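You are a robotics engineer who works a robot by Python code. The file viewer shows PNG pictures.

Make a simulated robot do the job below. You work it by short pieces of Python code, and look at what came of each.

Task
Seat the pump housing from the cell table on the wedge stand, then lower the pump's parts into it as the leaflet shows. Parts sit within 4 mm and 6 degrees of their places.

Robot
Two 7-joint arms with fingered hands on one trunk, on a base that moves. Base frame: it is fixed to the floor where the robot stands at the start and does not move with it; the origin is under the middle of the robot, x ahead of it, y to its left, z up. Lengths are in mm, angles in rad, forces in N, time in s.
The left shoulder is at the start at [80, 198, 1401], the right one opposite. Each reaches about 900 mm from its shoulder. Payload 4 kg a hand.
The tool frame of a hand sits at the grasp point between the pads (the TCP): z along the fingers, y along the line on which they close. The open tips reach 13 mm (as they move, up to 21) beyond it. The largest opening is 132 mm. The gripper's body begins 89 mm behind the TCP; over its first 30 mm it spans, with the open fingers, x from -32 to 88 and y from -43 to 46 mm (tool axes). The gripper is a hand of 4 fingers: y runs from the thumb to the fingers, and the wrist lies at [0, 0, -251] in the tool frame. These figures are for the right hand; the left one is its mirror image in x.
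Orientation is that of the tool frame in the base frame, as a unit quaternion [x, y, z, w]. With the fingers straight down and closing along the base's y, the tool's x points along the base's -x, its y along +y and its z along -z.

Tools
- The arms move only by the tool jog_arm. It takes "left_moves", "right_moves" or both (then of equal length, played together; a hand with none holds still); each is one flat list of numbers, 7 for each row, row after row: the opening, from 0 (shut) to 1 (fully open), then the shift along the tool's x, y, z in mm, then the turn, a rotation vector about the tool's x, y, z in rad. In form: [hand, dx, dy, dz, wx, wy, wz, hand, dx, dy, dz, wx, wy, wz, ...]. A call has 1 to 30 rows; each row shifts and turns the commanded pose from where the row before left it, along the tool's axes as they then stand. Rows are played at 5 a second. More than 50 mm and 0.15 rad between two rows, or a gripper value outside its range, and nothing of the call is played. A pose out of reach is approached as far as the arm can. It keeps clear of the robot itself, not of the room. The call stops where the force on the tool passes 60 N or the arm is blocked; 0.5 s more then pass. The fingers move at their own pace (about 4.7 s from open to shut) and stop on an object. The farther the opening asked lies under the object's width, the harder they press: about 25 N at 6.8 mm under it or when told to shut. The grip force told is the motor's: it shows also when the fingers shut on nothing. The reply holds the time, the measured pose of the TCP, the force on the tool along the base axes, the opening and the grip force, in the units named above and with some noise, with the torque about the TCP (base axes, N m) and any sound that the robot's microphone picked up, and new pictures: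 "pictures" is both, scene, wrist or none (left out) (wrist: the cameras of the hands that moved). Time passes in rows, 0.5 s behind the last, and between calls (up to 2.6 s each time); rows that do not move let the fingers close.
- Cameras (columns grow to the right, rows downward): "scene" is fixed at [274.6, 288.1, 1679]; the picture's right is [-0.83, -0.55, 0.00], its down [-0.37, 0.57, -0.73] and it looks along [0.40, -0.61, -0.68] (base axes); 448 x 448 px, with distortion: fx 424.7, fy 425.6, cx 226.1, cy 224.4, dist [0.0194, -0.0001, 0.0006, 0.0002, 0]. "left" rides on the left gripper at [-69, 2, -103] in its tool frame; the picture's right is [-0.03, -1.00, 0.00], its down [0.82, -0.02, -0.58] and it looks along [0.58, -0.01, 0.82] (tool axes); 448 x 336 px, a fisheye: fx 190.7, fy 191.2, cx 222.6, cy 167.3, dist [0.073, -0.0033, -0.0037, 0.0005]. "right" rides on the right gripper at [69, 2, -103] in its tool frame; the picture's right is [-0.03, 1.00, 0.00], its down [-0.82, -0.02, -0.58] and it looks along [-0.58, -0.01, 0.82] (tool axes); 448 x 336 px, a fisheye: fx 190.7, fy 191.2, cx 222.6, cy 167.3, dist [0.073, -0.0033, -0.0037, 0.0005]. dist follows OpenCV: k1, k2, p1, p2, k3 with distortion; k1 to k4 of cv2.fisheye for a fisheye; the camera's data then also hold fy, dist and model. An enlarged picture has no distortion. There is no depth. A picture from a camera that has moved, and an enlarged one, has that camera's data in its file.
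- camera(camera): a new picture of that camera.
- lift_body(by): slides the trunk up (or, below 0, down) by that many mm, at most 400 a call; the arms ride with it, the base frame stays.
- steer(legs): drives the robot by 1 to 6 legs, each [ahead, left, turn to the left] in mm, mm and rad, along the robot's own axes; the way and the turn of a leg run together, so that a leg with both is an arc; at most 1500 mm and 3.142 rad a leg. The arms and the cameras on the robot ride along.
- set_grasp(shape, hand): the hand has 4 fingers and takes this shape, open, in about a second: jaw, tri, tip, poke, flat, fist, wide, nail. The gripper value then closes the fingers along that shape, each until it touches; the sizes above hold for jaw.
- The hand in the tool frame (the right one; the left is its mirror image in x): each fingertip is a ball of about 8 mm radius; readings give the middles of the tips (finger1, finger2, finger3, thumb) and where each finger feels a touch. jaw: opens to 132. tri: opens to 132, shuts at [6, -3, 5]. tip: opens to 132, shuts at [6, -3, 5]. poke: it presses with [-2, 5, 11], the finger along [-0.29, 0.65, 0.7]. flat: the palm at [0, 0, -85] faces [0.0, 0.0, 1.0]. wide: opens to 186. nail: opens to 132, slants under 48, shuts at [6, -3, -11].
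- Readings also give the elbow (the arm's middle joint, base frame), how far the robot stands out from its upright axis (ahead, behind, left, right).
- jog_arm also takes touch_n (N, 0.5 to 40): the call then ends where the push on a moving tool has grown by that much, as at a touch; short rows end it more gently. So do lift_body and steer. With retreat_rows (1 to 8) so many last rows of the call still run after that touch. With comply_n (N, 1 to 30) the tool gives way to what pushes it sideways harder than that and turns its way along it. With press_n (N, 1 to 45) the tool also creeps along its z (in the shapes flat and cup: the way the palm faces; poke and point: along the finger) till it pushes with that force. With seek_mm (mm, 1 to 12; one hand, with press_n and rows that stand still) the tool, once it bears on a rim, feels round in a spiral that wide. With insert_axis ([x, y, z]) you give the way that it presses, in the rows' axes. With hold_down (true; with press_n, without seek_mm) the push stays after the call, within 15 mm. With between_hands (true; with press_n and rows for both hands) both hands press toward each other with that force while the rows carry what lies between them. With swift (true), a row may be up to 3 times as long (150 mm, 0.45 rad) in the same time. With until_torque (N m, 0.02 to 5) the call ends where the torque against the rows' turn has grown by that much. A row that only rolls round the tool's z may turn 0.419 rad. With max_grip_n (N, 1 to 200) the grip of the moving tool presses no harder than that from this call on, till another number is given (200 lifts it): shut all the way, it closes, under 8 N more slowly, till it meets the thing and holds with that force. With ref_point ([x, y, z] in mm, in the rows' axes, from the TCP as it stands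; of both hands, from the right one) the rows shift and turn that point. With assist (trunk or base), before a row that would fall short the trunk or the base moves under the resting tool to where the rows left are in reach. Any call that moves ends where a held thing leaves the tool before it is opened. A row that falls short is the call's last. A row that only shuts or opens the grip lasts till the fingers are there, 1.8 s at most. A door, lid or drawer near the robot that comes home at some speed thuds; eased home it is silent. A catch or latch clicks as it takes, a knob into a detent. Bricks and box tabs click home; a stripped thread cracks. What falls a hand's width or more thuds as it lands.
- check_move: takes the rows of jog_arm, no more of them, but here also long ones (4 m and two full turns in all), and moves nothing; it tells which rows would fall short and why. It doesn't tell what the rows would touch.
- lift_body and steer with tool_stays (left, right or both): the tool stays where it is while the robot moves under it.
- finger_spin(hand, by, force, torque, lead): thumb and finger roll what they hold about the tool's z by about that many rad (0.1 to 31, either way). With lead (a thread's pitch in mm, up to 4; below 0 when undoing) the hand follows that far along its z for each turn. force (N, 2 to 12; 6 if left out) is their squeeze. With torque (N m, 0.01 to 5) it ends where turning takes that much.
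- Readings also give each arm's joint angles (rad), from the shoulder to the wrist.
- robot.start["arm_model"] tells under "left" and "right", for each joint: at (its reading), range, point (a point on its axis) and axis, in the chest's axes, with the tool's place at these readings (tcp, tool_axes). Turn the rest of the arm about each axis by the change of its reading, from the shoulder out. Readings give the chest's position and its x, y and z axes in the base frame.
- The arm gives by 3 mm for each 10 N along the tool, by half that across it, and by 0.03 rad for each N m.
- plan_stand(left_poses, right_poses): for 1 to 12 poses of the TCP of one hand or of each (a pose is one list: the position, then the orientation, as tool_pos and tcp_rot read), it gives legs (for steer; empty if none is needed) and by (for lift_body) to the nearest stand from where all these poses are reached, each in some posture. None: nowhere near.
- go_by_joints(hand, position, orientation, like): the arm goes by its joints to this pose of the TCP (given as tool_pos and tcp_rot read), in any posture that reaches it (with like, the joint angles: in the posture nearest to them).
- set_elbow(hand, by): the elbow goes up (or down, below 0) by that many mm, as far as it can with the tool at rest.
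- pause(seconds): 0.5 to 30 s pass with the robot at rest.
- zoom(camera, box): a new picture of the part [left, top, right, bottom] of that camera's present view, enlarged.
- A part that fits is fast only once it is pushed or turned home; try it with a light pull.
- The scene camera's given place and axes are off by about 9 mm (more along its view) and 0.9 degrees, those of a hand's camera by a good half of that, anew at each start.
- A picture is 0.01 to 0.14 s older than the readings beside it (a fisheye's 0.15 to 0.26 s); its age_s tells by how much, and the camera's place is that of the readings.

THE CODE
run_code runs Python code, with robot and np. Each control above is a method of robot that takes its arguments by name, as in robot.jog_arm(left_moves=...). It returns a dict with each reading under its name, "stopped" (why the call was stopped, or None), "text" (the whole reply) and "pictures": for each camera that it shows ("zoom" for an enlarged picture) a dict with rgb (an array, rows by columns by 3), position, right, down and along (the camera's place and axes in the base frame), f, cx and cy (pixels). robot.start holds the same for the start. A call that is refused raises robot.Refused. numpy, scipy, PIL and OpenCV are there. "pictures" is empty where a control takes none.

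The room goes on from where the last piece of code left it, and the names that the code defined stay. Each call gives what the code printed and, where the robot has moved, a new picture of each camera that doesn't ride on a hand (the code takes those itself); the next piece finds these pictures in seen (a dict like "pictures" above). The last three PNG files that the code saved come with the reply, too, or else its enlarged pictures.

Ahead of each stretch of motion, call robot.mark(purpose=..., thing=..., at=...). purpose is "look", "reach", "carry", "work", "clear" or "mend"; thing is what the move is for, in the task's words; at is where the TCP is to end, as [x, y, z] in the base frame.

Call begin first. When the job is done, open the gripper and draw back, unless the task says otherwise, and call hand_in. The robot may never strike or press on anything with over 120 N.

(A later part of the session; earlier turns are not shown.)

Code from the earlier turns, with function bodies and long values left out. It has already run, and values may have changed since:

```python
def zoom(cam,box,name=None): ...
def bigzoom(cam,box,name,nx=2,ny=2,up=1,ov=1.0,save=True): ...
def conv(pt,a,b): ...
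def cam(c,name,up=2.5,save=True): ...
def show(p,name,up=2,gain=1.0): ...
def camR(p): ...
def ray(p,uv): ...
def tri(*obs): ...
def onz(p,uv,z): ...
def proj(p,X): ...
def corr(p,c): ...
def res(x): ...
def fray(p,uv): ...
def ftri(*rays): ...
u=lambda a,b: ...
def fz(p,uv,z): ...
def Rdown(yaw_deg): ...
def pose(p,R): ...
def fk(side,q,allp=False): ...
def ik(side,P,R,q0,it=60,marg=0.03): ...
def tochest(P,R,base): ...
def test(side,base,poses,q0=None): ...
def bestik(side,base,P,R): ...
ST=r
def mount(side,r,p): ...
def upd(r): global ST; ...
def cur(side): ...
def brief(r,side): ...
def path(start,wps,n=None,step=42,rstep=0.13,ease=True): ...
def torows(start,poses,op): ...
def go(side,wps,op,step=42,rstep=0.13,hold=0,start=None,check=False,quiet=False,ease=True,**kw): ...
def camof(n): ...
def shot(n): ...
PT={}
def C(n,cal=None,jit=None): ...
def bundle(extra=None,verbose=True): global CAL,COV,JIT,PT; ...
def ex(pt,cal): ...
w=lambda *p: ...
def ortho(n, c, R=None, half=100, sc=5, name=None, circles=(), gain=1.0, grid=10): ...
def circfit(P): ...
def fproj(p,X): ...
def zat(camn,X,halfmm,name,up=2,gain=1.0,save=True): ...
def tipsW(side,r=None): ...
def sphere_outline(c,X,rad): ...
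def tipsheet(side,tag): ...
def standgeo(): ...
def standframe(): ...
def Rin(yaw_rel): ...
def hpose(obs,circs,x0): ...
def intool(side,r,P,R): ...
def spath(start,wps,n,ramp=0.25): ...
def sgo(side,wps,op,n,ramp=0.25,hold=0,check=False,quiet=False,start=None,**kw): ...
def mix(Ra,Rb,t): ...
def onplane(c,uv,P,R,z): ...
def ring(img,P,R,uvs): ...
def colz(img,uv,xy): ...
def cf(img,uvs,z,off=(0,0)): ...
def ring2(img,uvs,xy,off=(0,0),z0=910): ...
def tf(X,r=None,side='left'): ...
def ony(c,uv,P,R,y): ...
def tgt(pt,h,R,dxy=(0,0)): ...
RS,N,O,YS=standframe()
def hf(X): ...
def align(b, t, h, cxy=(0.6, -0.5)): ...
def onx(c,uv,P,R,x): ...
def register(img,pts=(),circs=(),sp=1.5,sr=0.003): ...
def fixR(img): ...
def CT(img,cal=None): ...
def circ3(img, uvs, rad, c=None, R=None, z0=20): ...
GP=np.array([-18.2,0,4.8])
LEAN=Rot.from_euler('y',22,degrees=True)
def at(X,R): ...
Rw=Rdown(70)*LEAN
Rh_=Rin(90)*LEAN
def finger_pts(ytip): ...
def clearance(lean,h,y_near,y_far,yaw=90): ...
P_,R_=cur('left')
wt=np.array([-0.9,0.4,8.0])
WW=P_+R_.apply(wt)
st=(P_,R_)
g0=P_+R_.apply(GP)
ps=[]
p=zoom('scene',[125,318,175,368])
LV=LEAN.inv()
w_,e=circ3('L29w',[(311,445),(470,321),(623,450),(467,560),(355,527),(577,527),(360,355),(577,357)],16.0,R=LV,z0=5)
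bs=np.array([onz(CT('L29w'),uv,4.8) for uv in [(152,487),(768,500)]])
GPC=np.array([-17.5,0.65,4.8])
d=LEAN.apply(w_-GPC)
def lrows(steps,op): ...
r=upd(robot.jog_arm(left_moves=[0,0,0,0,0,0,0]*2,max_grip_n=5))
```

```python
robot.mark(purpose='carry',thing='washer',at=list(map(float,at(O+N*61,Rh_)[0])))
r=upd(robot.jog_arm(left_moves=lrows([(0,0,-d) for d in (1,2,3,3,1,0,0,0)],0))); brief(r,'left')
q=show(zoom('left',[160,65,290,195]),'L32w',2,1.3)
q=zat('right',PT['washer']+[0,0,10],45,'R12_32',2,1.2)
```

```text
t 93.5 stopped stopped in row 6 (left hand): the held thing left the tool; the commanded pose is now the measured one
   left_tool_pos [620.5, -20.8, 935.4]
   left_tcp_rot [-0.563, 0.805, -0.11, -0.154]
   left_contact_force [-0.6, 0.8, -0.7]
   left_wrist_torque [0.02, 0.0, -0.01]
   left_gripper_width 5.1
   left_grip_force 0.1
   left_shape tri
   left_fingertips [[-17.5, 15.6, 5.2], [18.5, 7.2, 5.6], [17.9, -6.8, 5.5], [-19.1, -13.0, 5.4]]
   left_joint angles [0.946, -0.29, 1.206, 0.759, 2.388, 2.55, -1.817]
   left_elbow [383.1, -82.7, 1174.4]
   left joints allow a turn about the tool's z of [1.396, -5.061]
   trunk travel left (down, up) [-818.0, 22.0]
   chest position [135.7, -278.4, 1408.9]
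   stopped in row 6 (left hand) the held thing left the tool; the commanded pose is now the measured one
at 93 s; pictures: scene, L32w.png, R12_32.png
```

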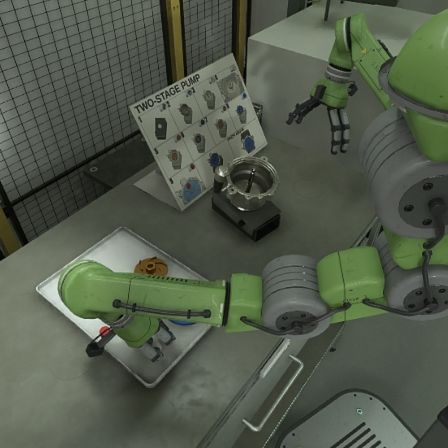

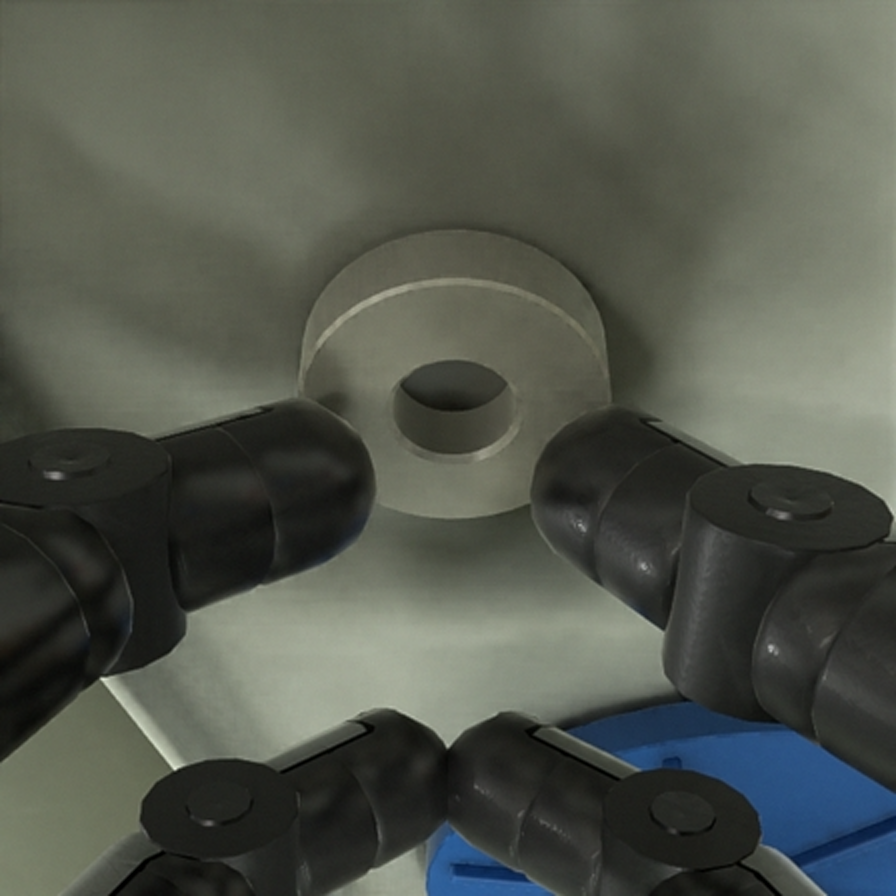

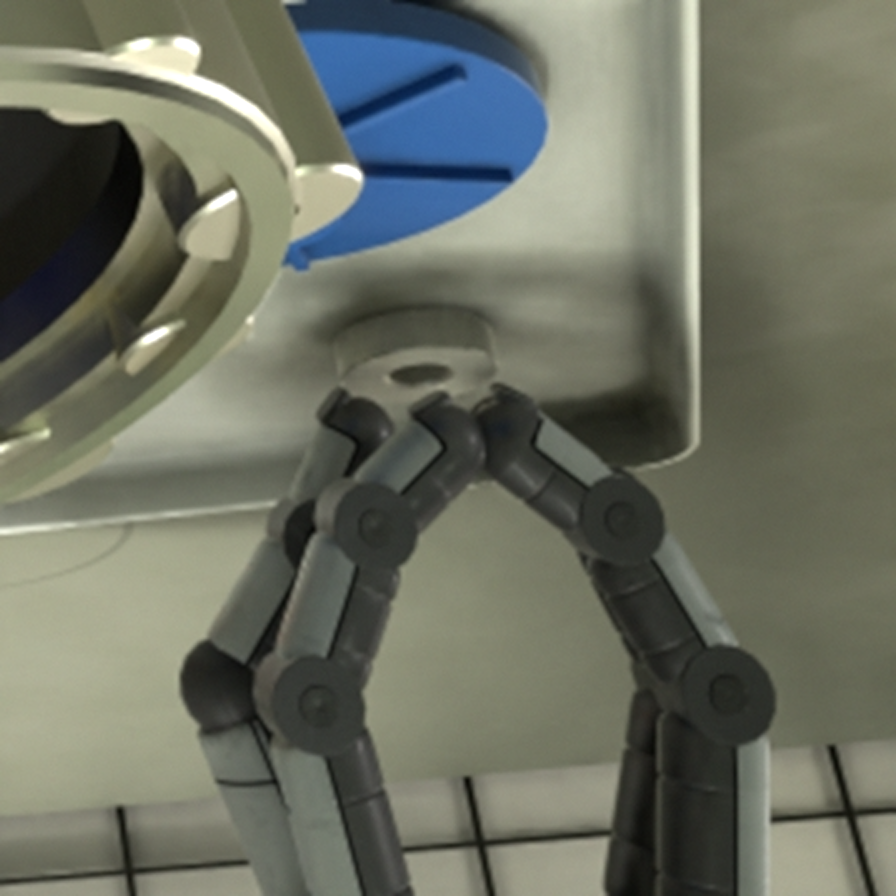

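```python
w_,e=circ3('L30w',[(293,460),(457,333),(615,463),(454,572),(340,540),(567,540),(345,367),(568,369)],16.0,R=LV,z0=5); print(LEAN.apply(w_-GPC),e)
robot.mark(purpose='mend',thing='washer',at=list(map(float,cur('left')[0]+[0,0,16])))
r=upd(robot.jog_arm(left_moves=lrows([(0,0,-8),(0,0,-8)],0.3)))
r=upd(robot.set_grasp(shape='nail',hand='left')); print(r['left_fingertips'],r['left_gripper_width'],r['left_contact_force'])
r=upd(robot.jog_arm(left_moves=lrows([(0,0,0.5)]*16,0.29))); brief(r,'left'); ST33=ST
q=show(zoom('left',[140,55,310,225]),'L33w',2,1.3)
q=zat('right',PT['washer']+[0,0,35],60,'R12_33',2.4,1.3)
```

```text
[-0.52  0.64  2.32] 0.29
[[-17.8, 73.3, 6.2], [17.9, 74.0, 6.9], [18.0, -73.8, 5.9], [-19.4, -73.5, 5.6]] 123.1 [0.4, 0.2, 0.1]
t 101.0 stopped None
   left_tool_pos [620.9, -19.9, 943.3]
   left_tcp_rot [-0.562, 0.805, -0.111, -0.154]
   left_contact_force [-0.1, 0.2, 0.0]
   left_wrist_torque [0.01, 0.01, -0.01]
   left_gripper_width 37.9
   left_grip_force 0.0
   left_shape nail
   left_fingertips [[-18.3, 27.1, -10.3], [17.0, 27.0, -10.5], [18.1, -27.5, -10.8], [-18.3, -26.3, -11.0]]
   left_joint angles [0.946, -0.3, 1.236, 0.75, 2.368, 2.576, -1.834]
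   left_elbow [381.5, -83.2, 1176.6]
   left joints allow a turn about the tool's z of [1.396, -5.061]
   trunk travel left (down, up) [-818.0, 22.0]
   chest position [135.6, -278.5, 1408.8]
at 101 s; pictures: scene, L33w.png, R12_33.png
```

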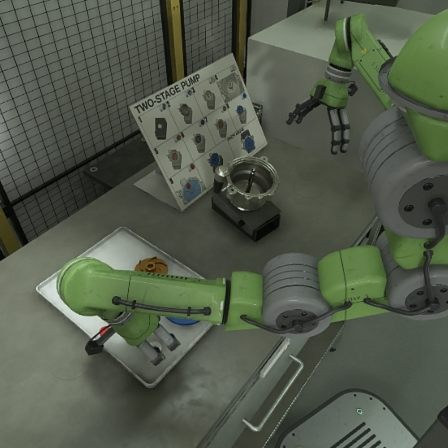

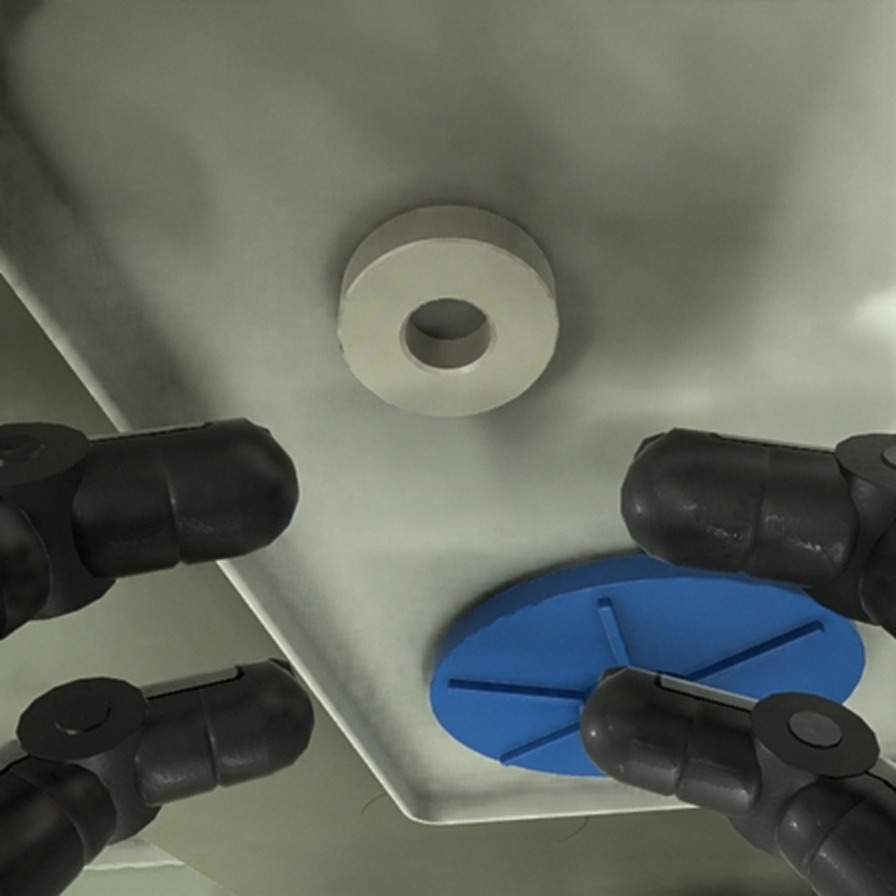

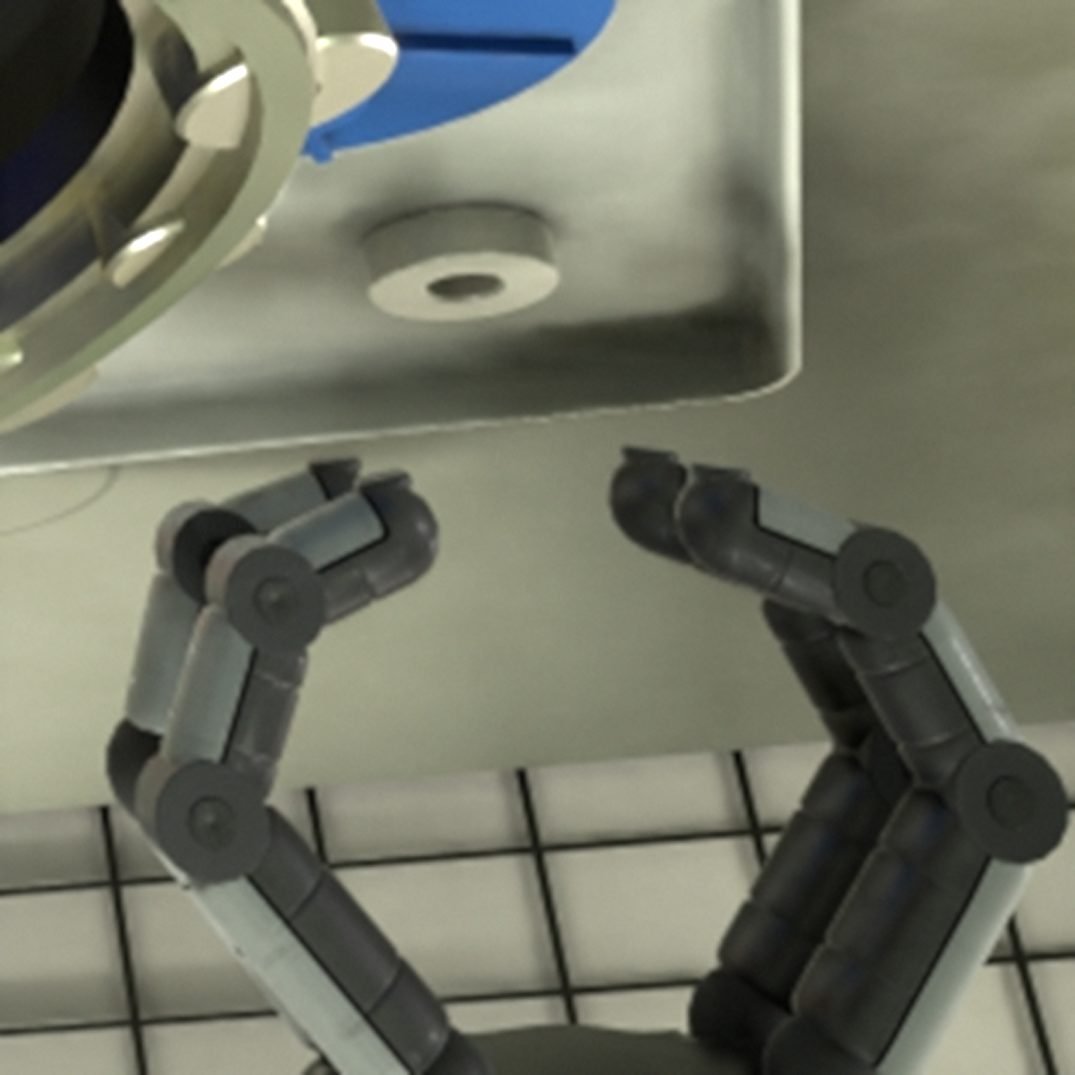

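```python
GPN=np.array([-17.5,0.65,-10.7])
w_,e=circ3('L33w',[(338,328),(449,237),(559,330),(448,417),(370,392),(526,392),(373,262),(526,264)],16.0,R=LV,z0=20); d=LEAN.apply(w_-GPN); print(d,e)
print('by kinematics',LEAN.apply(GPC-GPN)+[-0.5,0.6,2.3+17.3])
dx=(d[0]+LEAN.apply(GPC-GPN)[0]-0.5)/2-1.5; dy=d[1]
robot.mark(purpose='mend',thing='washer',at=list(map(float,cur('left')[0]-[0,0,31])))
steps=[(dx*.3,dy*.3,6),(dx*.4,dy*.4,8),(dx*.3,dy*.3,7),(0,0,4),(0,0,2.5)]+[(0,0,1)]*9
r=upd(robot.jog_arm(left_moves=lrows(steps,0.29),touch_n=2.5)); print(r['stopped'],r['left_tool_pos'],r['left_contact_force'])
q=show(zoom('left',[160,75,290,205]),'L34w',2,1.3)
q=zat('right',PT['washer']+[0,0,10],45,'R12_34',2,1.3)
```

```text
[ 4.91  1.12 33.64] 0.14
by kinematics [ 5.31  0.6  33.97]
stopped in row 13 (left hand): the force on the tool changed by as much as was asked; the commanded pose now lies on the row's line, as far along as the tool got [619.2, -23.7, 909.7] [-0.2, -0.2, 0.7]
at 104 s; pictures: scene, L34w.png, R12_34.png
```

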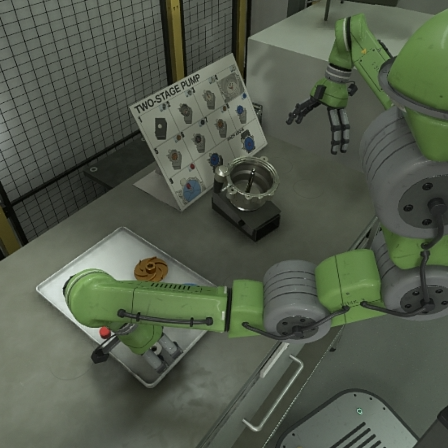

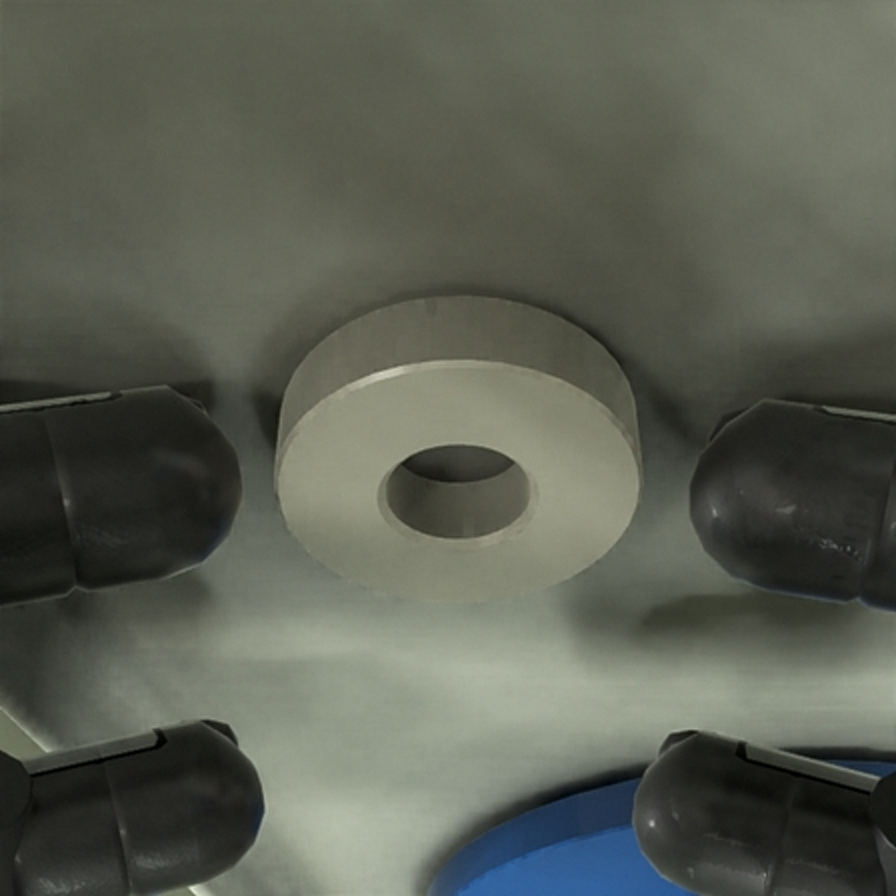

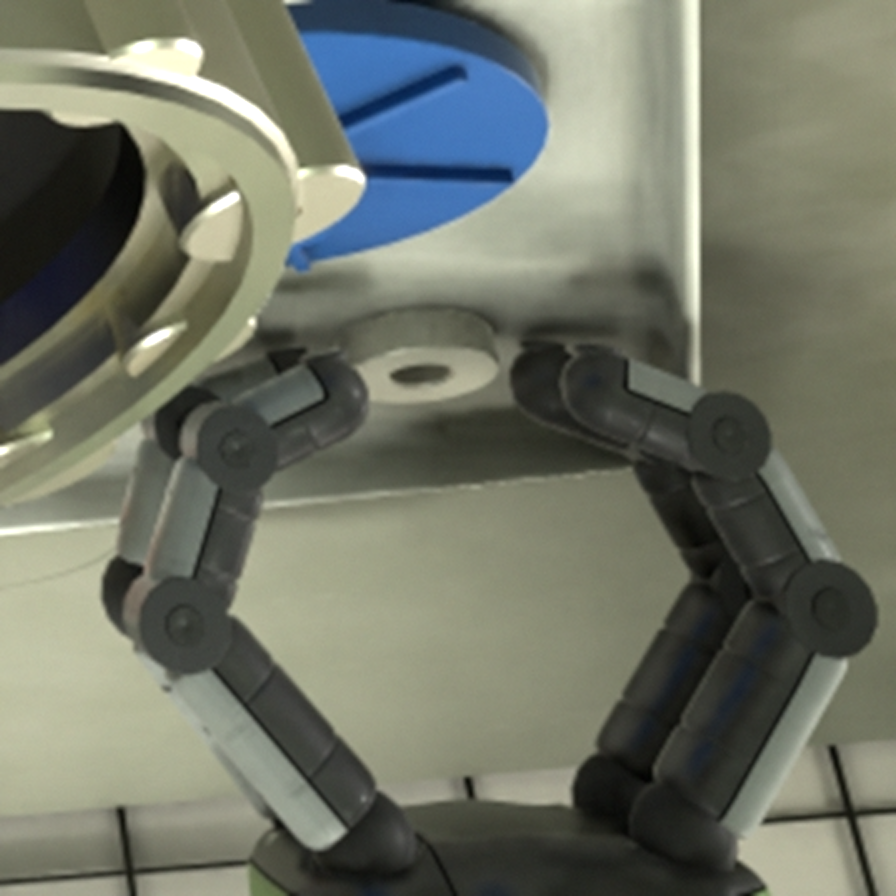

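```python
w_,e=circ3('L34w',[(277,488),(460,359),(641,492),(457,603),(330,567),(585,569),(335,396),(585,399)],16.0,R=LV,z0=-5); print(LEAN.apply(w_-GPN),e)
robot.mark(purpose='mend',thing='washer',at=list(map(float,cur('left')[0])))
r=upd(robot.jog_arm(left_moves=lrows([(0,0,1.0)],0.29)+[0,0,0,0,0,0,0]*3,max_grip_n=5)); brief(r,'left')
q=show(zoom('left',[160,75,290,205]),'L35w',2,1.3)
robot.mark(purpose='carry',thing='washer',at=list(map(float,at(O+N*61,Rh_)[0])))
r=upd(robot.jog_arm(left_moves=lrows([(0,0,-d) for d in (2,4,4,2,0,0)],0))); brief(r,'left')
q=show(zoom('left',[160,75,290,205]),'L36w',2,1.3)
q=zat('right',PT['washer']+[0,0,10],45,'R12_36',2,1.3)
```

```text
[2.36 0.4  1.37] 0.45
t 106.6 stopped None
   left_tool_pos [619.0, -23.6, 909.2]
   left_tcp_rot [-0.562, 0.805, -0.11, -0.153]
   left_contact_force [-0.1, 0.0, 1.9]
   left_mean force [0.21, -0.09, 1.58]
   left_wrist_torque [0.02, -0.01, 0.04]
   left_gripper_width 13.8
   left_grip_force 3.1
   left_shape nail
   left_fingertips [[-18.3, 21.5, -10.7], [17.5, 7.8, -11.2], [18.1, -6.3, -11.0], [-18.9, -19.6, -10.3]]
   left_touch [[-19.0, 15.9, -8.7], None, None, [-19.8, -15.5, -9.2]]
   left_joint angles [0.941, -0.269, 1.107, 0.796, 2.454, 2.461, -1.756]
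   left_elbow [375.9, -83.4, 1163.6]
   left joints allow a turn about the tool's z of [1.396, -5.061]
   trunk travel left (down, up) [-818.0, 22.0]
   chest position [135.4, -278.7, 1408.9]
t 107.9 stopped None
   left_tool_pos [619.5, -23.3, 922.3]
   left_tcp_rot [-0.563, 0.804, -0.111, -0.154]
   left_contact_force [0.7, 0.2, -0.5]
   left_mean force [-0.27, -0.01, -0.06]
   left_wrist_torque [-0.01, -0.02, -0.06]
   left_gripper_width 12.3
   left_grip_force 4.4
   left_shape nail
   left_fingertips [[-18.0, 20.6, -11.2], [18.5, 6.0, -10.6], [18.2, -6.4, -11.1], [-19.8, -20.1, -9.3]]
   left_touch [[-19.2, 16.1, -8.8], None, None, [-19.8, -14.5, -8.4]]
   left_joint angles [0.941, -0.284, 1.152, 0.787, 2.423, 2.505, -1.782]
   left_elbow [376.7, -80.0, 1165.7]
   left joints allow a turn about the tool's z of [1.396, -5.061]
   trunk travel left (down, up) [-818.0, 22.0]
   chest position [135.6, -278.5, 1408.9]
at 108 s; pictures: scene, L35w.png, L36w.png, R12_36.png
```

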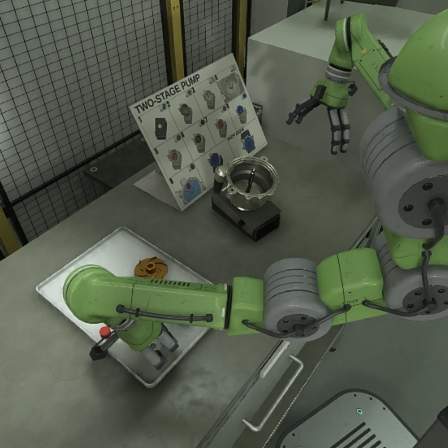

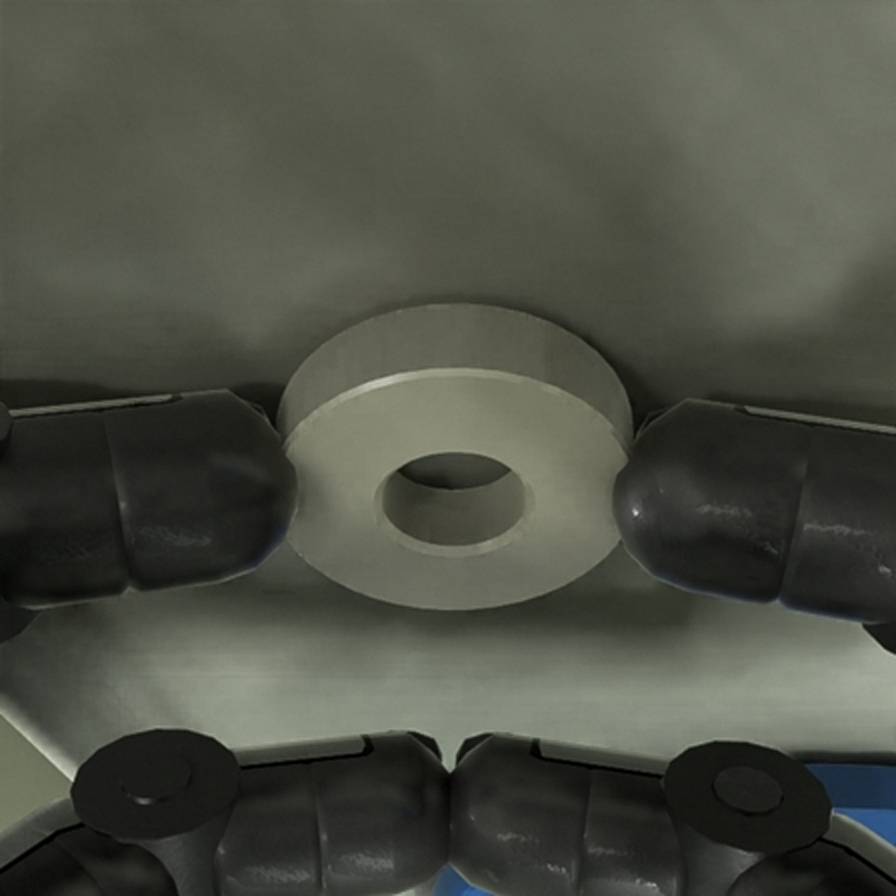

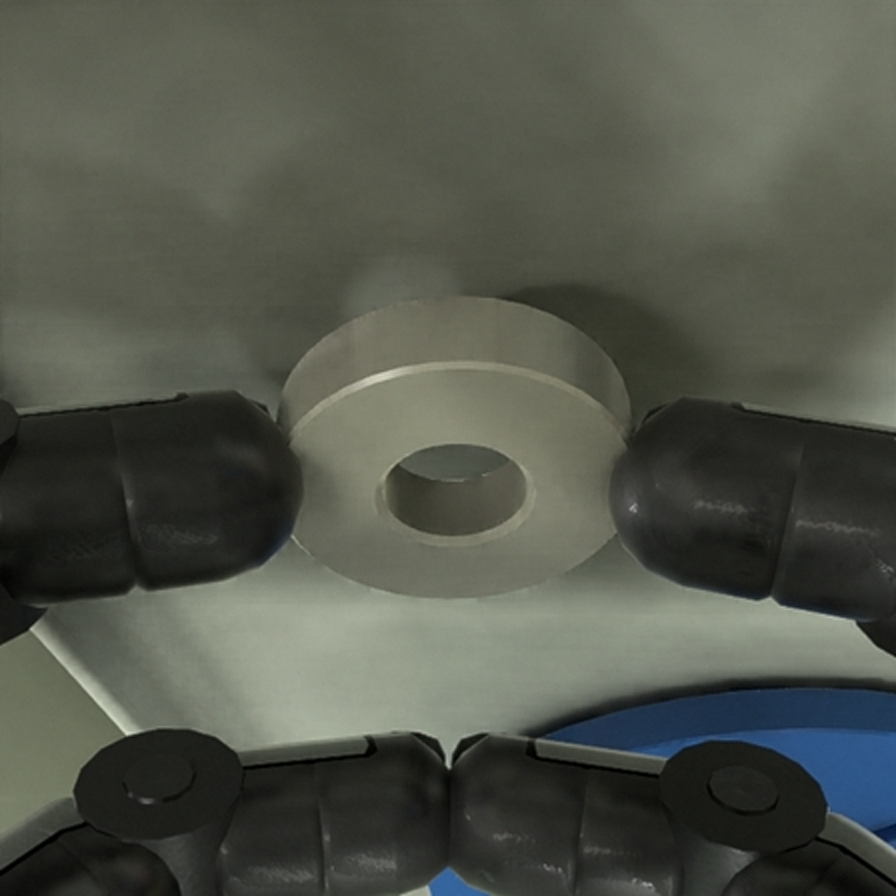

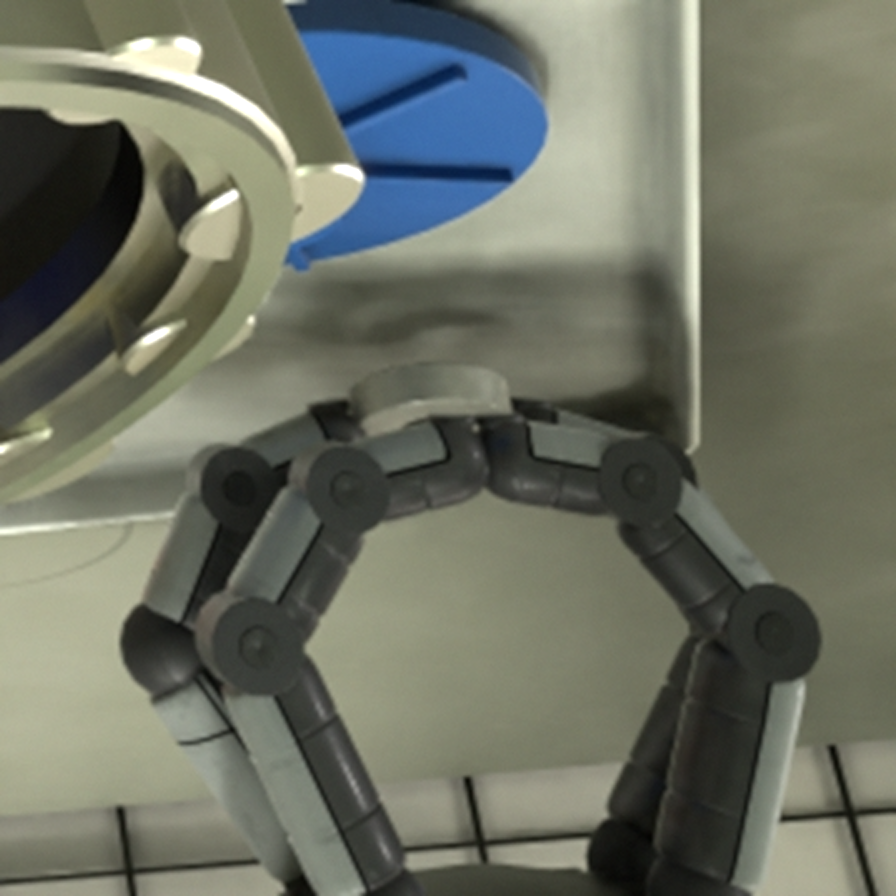

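```python
r=upd(robot.pause(seconds=1.5)); brief(r,'left')
q=show(zoom('left',[160,75,290,205]),'L37w',2,1.3)
```

```text
t 109.4 stopped None
   left_tool_pos [619.5, -23.4, 922.3]
   left_tcp_rot [-0.563, 0.804, -0.111, -0.155]
   left_contact_force [0.7, 0.2, 0.1]
   left_mean force [-0.09, -0.16, -0.44]
   left_wrist_torque [0.03, 0.02, -0.03]
   left_gripper_width 12.3
   left_grip_force 3.9
   left_shape nail
   left_fingertips [[-18.0, 20.6, -11.2], [18.5, 6.0, -10.6], [18.2, -6.4, -11.1], [-19.8, -20.1, -9.3]]
   left_touch [[-18.5, 16.4, -8.9], None, None, [-19.2, -14.3, -9.7]]
   left_joint angles [0.941, -0.284, 1.152, 0.785, 2.423, 2.506, -1.784]
   left_elbow [376.7, -80.0, 1165.7]
   trunk travel left (down, up) [-818.0, 22.0]
   chest position [135.6, -278.5, 1408.9]
at 109 s; pictures: scene, L37w.png
```

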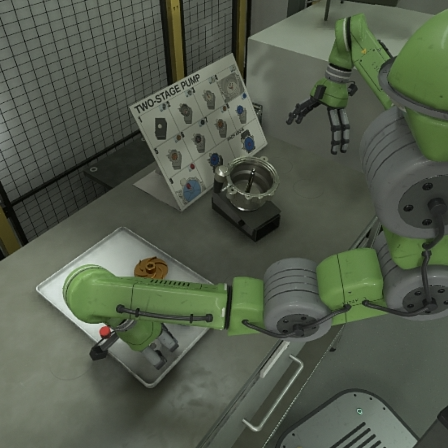

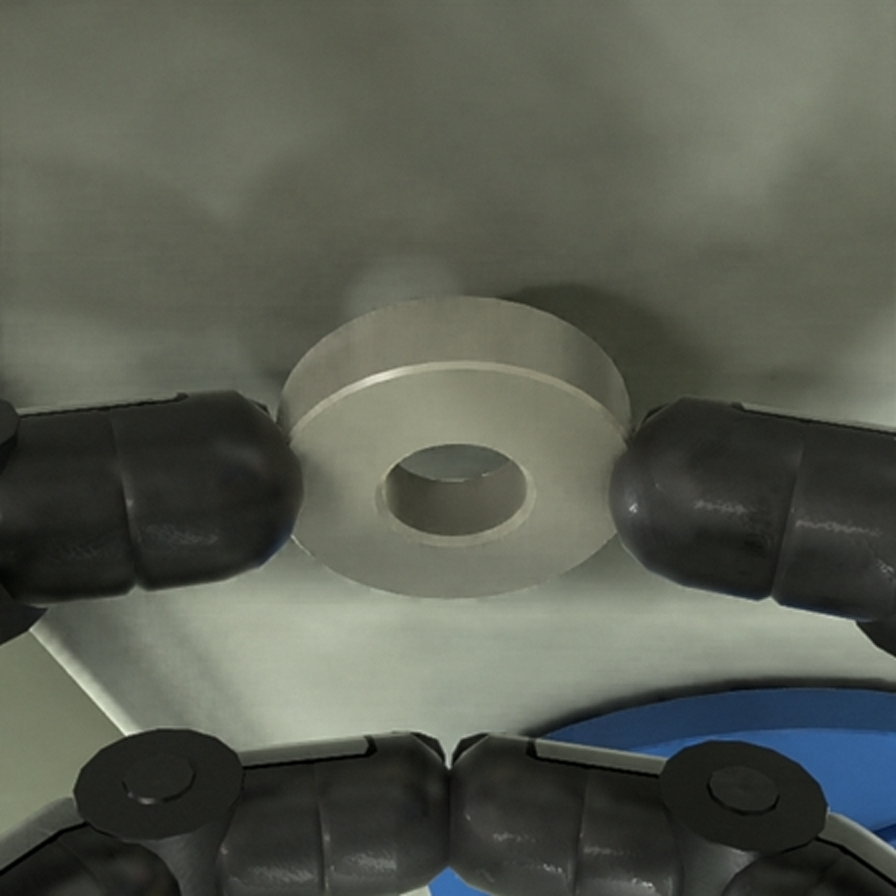

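```python
WT=GPN+LV.apply([2.3,0.4,1.9])-[0.7,0.65,0]
AX=np.array([1.5,-0.4])
def over(pt,h,R,dxy=(0,0)): return (O+RS.apply([AX[0]+dxy[0],AX[1]+dxy[1],h])-R.apply(pt),R)
R0_=cur('left')[1]
W=[([622,-70,985],mix(R0_,Rh_,.05)),([632,-240,1070],mix(R0_,Rh_,.55)),over(WT,132,Rh_,(0,55)),over(WT,125,Rh_)]
robot.mark(purpose='carry',thing='washer',at=list(map(float,over(WT,70,Rh_)[0])))
r=sgo('left',W,0,21,hold=2); ST38=ST
def look3(tag,h=110,box=None,sb=(240,150,280,190),hw=40):
    q=show(zoom('left',box or [160,75,290,205]),f'L{tag}w',2,1.3)
    q=show(zoom('scene',list(sb)),f'S{tag}w',2,1.5)
    q=zat('right',O+N*h,hw,f'R12_{tag}',2,1.2)
look3(38)
```

```text
t 114.1 stopped None
   left_tool_pos [640.8, -458.1, 1088.9]
   left_tcp_rot [-0.564, 0.796, -0.201, -0.083]
   left_contact_force [-0.4, 0.4, -0.3]
   left_mean force [0.2, -0.47, 0.14]
   left_wrist_torque [0.01, 0.0, -0.02]
   left_gripper_width 12.2
   left_grip_force 5.2
   left_shape nail
   left_fingertips [[-18.0, 20.6, -11.2], [18.5, 6.0, -10.6], [18.2, -6.4, -11.1], [-19.8, -20.1, -9.3]]
   left_touch [[-19.2, 15.7, -8.7], None, None, [-19.2, -14.9, -8.1]]
   left_joint angles [-0.155, -0.134, 1.011, 1.349, 2.543, 2.396, -0.504]
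   left_elbow [395.8, -203.8, 1159.2]
   left joints allow a turn about the tool's z of [2.618, -3.665]
   trunk travel left (down, up) [-818.0, 22.0]
   chest position [133.5, -279.3, 1406.4]
at 114 s; pictures: scene, L38w.png, S38w.png, R12_38.png
```

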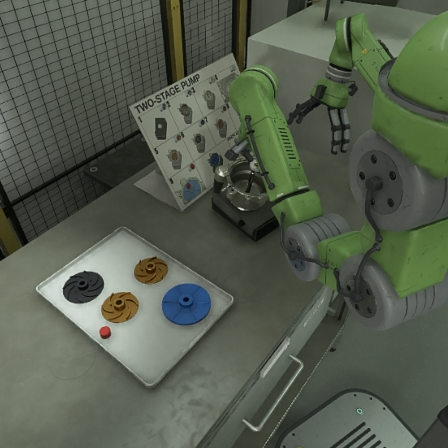

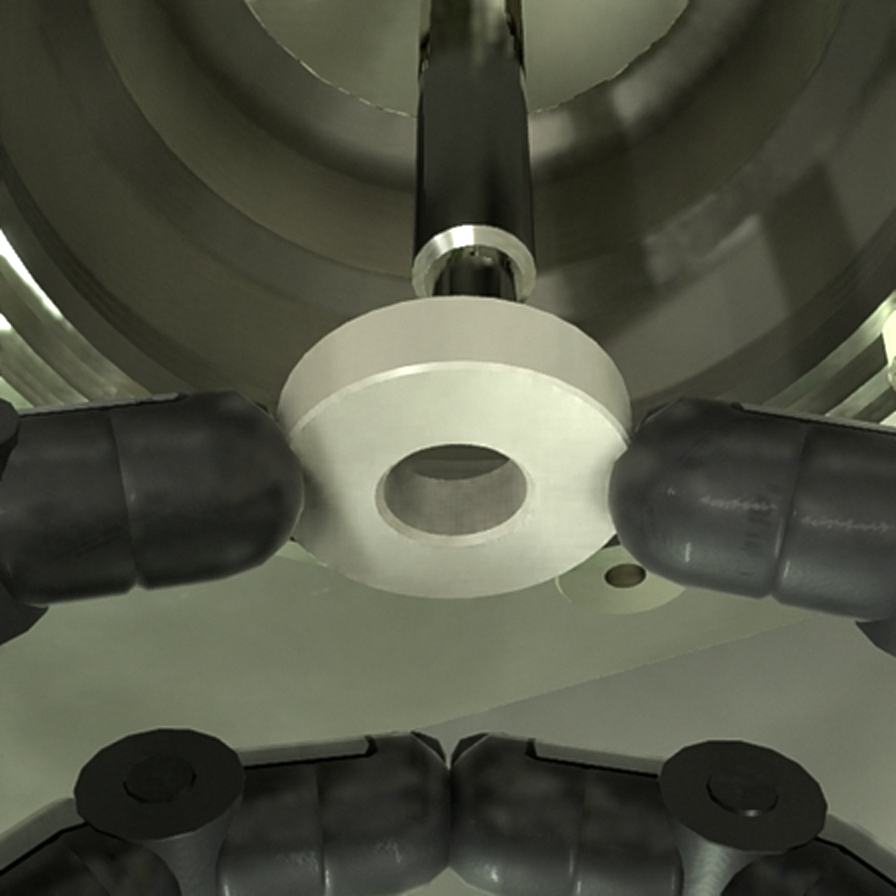

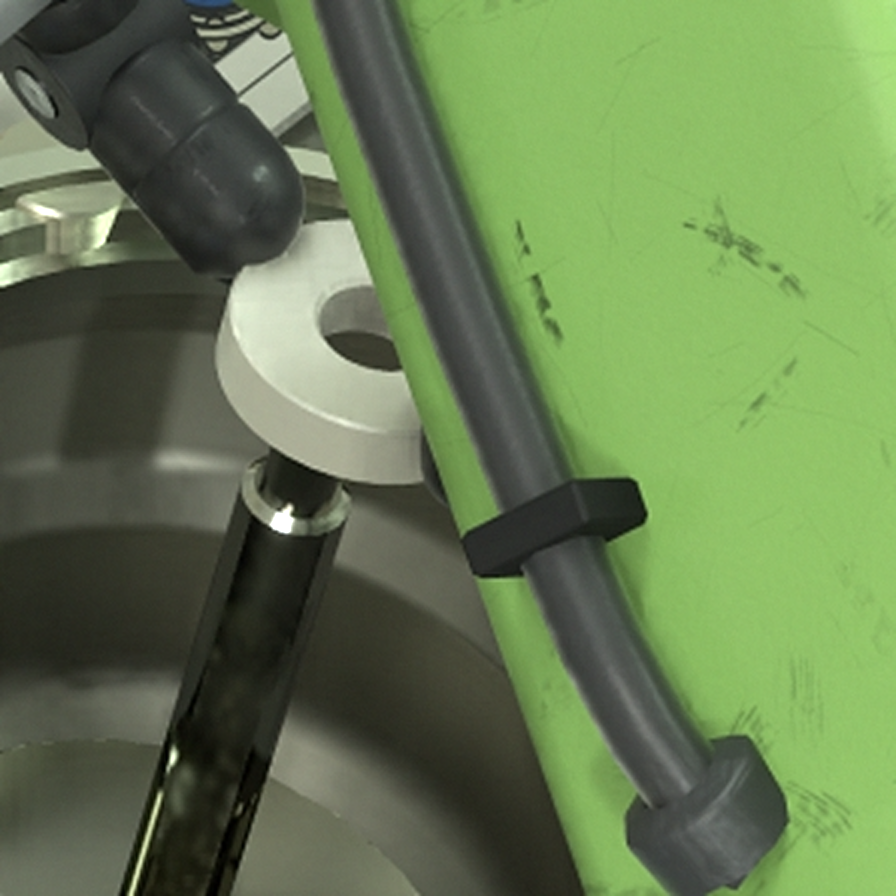

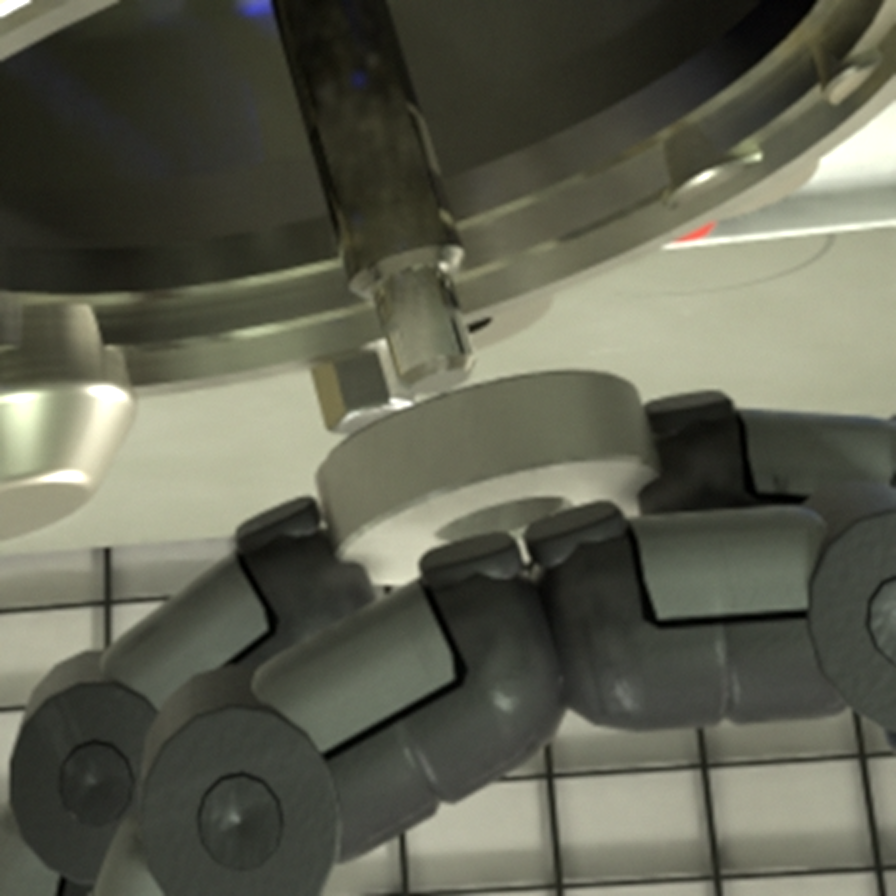

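```python
SH=O+RS.apply([AX[0],AX[1],97.2])
def anchored(img,X,uv):
    c=C(img); o,d=ray(c,uv); t=(X-o)@d; c['position']=o+(X-(o+d*t)); return c
cL=anchored('L38w',SH,(475,276)); cS=anchored('S38w',SH,(296,492)); cR=anchored('R12_38',SH,(406,273))
for n_,c in (('L38w',cL),('S38w',cS),('R12_38',cR)): print(n_,RS.inv().apply(c['position']-C(n_)['position']))
obs=[(cL,(456,496)),(cS,(376,327)),(cR,(503,520))]
for sub in ([0,1,2],[0,2],[1,2]):
    X,e=tri(*[obs[i] for i in sub]); print(sub,hf(X),e)
print('by size',hf(circ3('L38w',[(457,361),(455,598),(330,398),(585,402),(335,564),(578,566),(297,425),(620,432)],16.0,c=cL,R=RS,z0=RS.inv().apply(X)[2])[0]))
print('kin',hf(cur('left')[0]+cur('left')[1].apply(WT)))
```

```text
L38w [-0.04  1.   -0.84]
S38w [-0.68  1.07 -1.26]
R12_38 [ 0.91 -0.77 -2.71]
[0, 1, 2] [ -0.29  -3.96 122.13] [0.19, 0.35, 0.37]
[0, 2] [ -0.43  -4.38 122.03] [0.17, 0.17]
[1, 2] [ -0.31  -3.8  122.06] [0.34, 0.34]
by size [ -0.27  -4.55 121.71]
kin [ -0.5   -1.9  124.89]
at 114 s; pictures: none, as the robot has not moved
```

```python
def hrows(steps,op):
    R_=cur('left')[1]; rows=[]
    for s in steps: rows+=[op]+[float(x) for x in R_.inv().apply(RS.apply(s))]+[0,0,0]
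    return rows
r=upd(robot.jog_arm(left_moves=hrows([(1.1,2.2,-0.7),(0.7,1.5,-1.5),(0,0,-3),(0,0,-3),(0,0,-2.5),(0,0,-1.5),(0,0,0),(0,0,0)],0),touch_n=2.5)); brief(r,'left')
look3(39)
```

```text
t 115.9 stopped None
   left_tool_pos [648.8, -456.7, 1076.1]
   left_tcp_rot [-0.564, 0.796, -0.201, -0.083]
   left_contact_force [-0.1, -0.6, 0.7]
   left_mean force [-0.21, 0.03, 0.02]
   left_wrist_torque [0.01, -0.01, -0.02]
   left_gripper_width 12.2
   left_grip_force 4.8
   left_shape nail
   left_fingertips [[-17.2, 21.9, -11.5], [18.5, 6.0, -10.6], [18.2, -6.4, -11.1], [-18.2, -20.3, -10.2]]
   left_touch [[-19.4, 15.8, -9.2], None, None, [-19.1, -15.0, -8.9]]
   left_joint angles [-0.141, -0.127, 0.972, 1.349, 2.578, 2.351, -0.492]
   left_elbow [395.0, -204.8, 1157.3]
   left joints allow a turn about the tool's z of [2.618, -3.665]
   trunk travel left (down, up) [-818.0, 22.0]
   chest position [133.5, -279.4, 1406.4]
at 116 s; pictures: scene, L39w.png, S39w.png, R12_39.png
```

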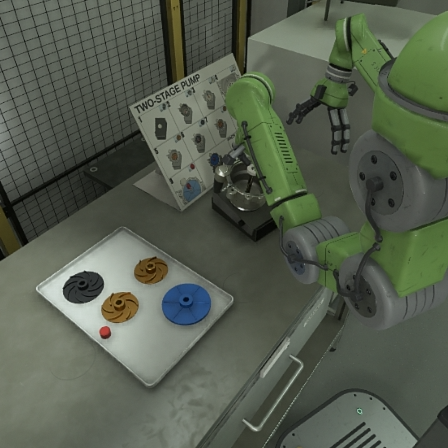

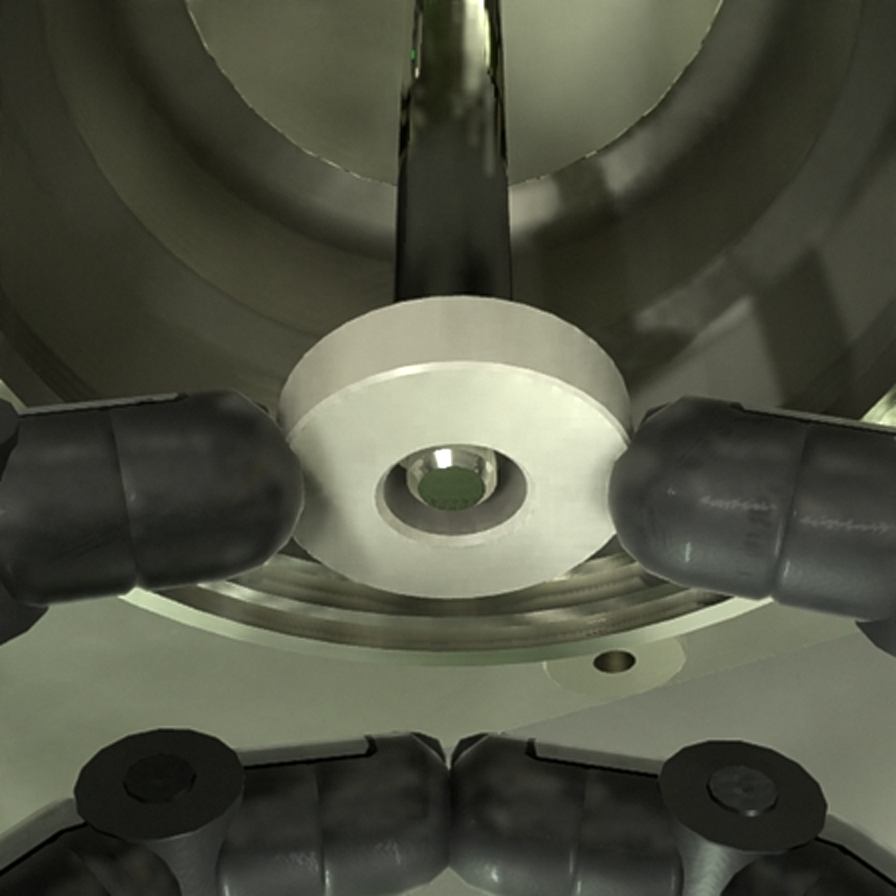

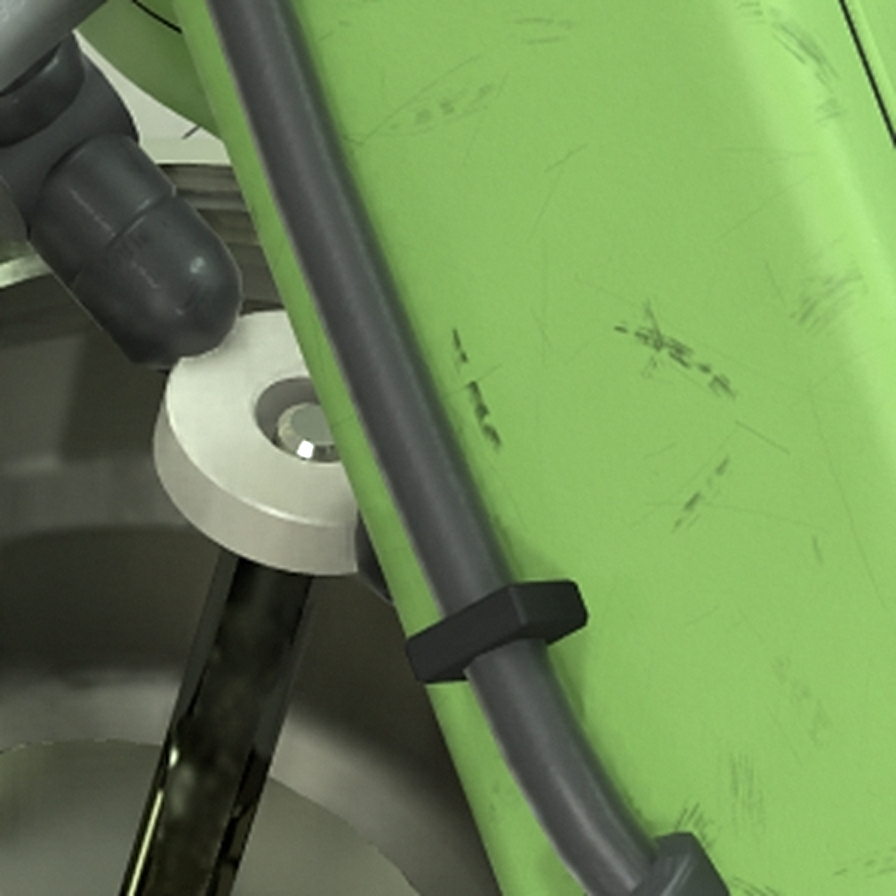

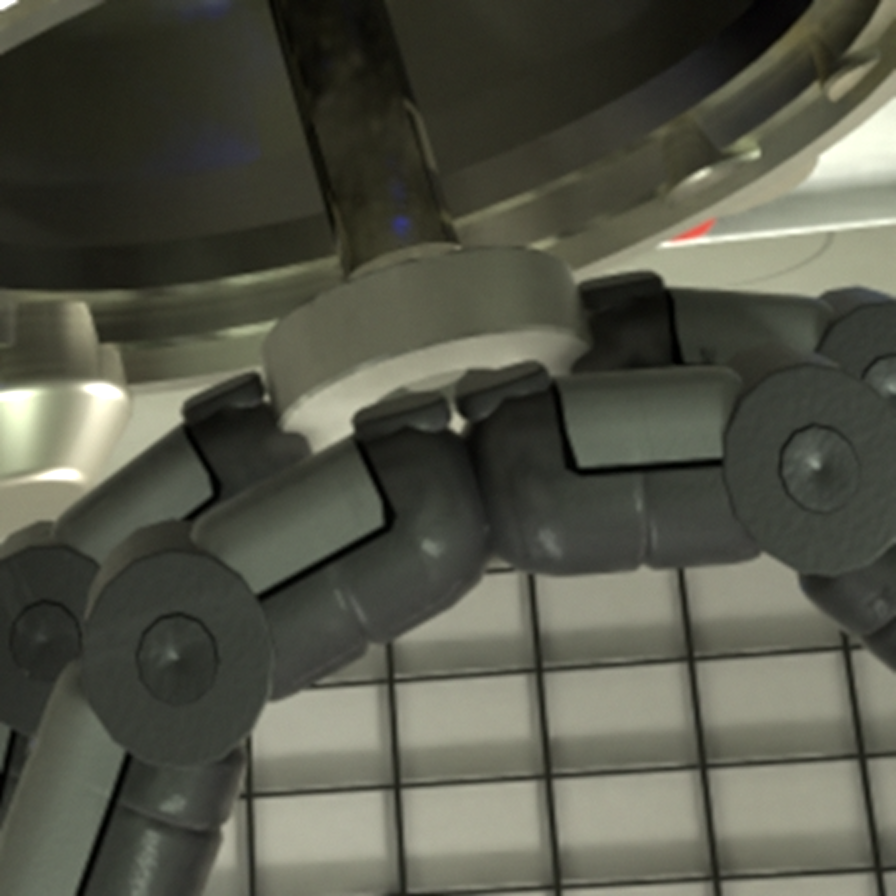

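```python
def finger_nail(y):
    f=lambda a,b: np.interp(y,[6,27],[a,b]); return np.array([[y,5],[f(30,49),5-f(7,12)],[f(51,64),5-f(38,45)],[32,-78]])
_fp=finger_pts; finger_pts=finger_nail
print([(h,float(clearance(22,h,23.5,23.5)[0])) for h in(68,72,76,80,84)]); finger_pts=_fp
r=upd(robot.jog_arm(left_moves=hrows([(-0.4,0.3,-1.5),(0,0,-2),(0,0,-2),(0,0,-2),(0,0,-3),(0,0,-4),(0,0,-4),(0,0,-4),(0,0,-4),(0,0,-3),(0,0,-2.5),(0,0,-1.5),(0,0,0)],0),touch_n=3)); brief(r,'left')
look3(40,90,sb=(222,148,282,208),hw=75)
```

```text
[(68, -3.6), (72, -1.3), (76, 0.4), (80, 3.1), (84, 5.3)]
t 119.6 stopped None
   left_tool_pos [653.8, -457.8, 1043.4]
   left_tcp_rot [-0.564, 0.796, -0.201, -0.083]
   left_contact_force [-0.6, -0.2, -0.6]
   left_wrist_torque [-0.03, -0.01, 0.01]
   left_gripper_width 12.3
   left_grip_force 4.8
   left_shape nail
   left_fingertips [[-17.2, 21.9, -11.5], [18.5, 6.0, -10.6], [18.2, -6.4, -11.1], [-18.2, -20.3, -10.2]]
   left_touch [[-18.7, 16.1, -7.2], None, None, [-19.3, -14.1, -8.7]]
   left_joint angles [-0.134, -0.112, 0.881, 1.349, 2.656, 2.229, -0.443]
   left_elbow [392.6, -201.2, 1145.6]
   left joints allow a turn about the tool's z of [2.618, -3.491]
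   trunk travel left (down, up) [-818.0, 22.0]
   chest position [133.5, -279.6, 1406.3]
at 120 s; pictures: scene, L40w.png, S40w.png, R12_40.png
```

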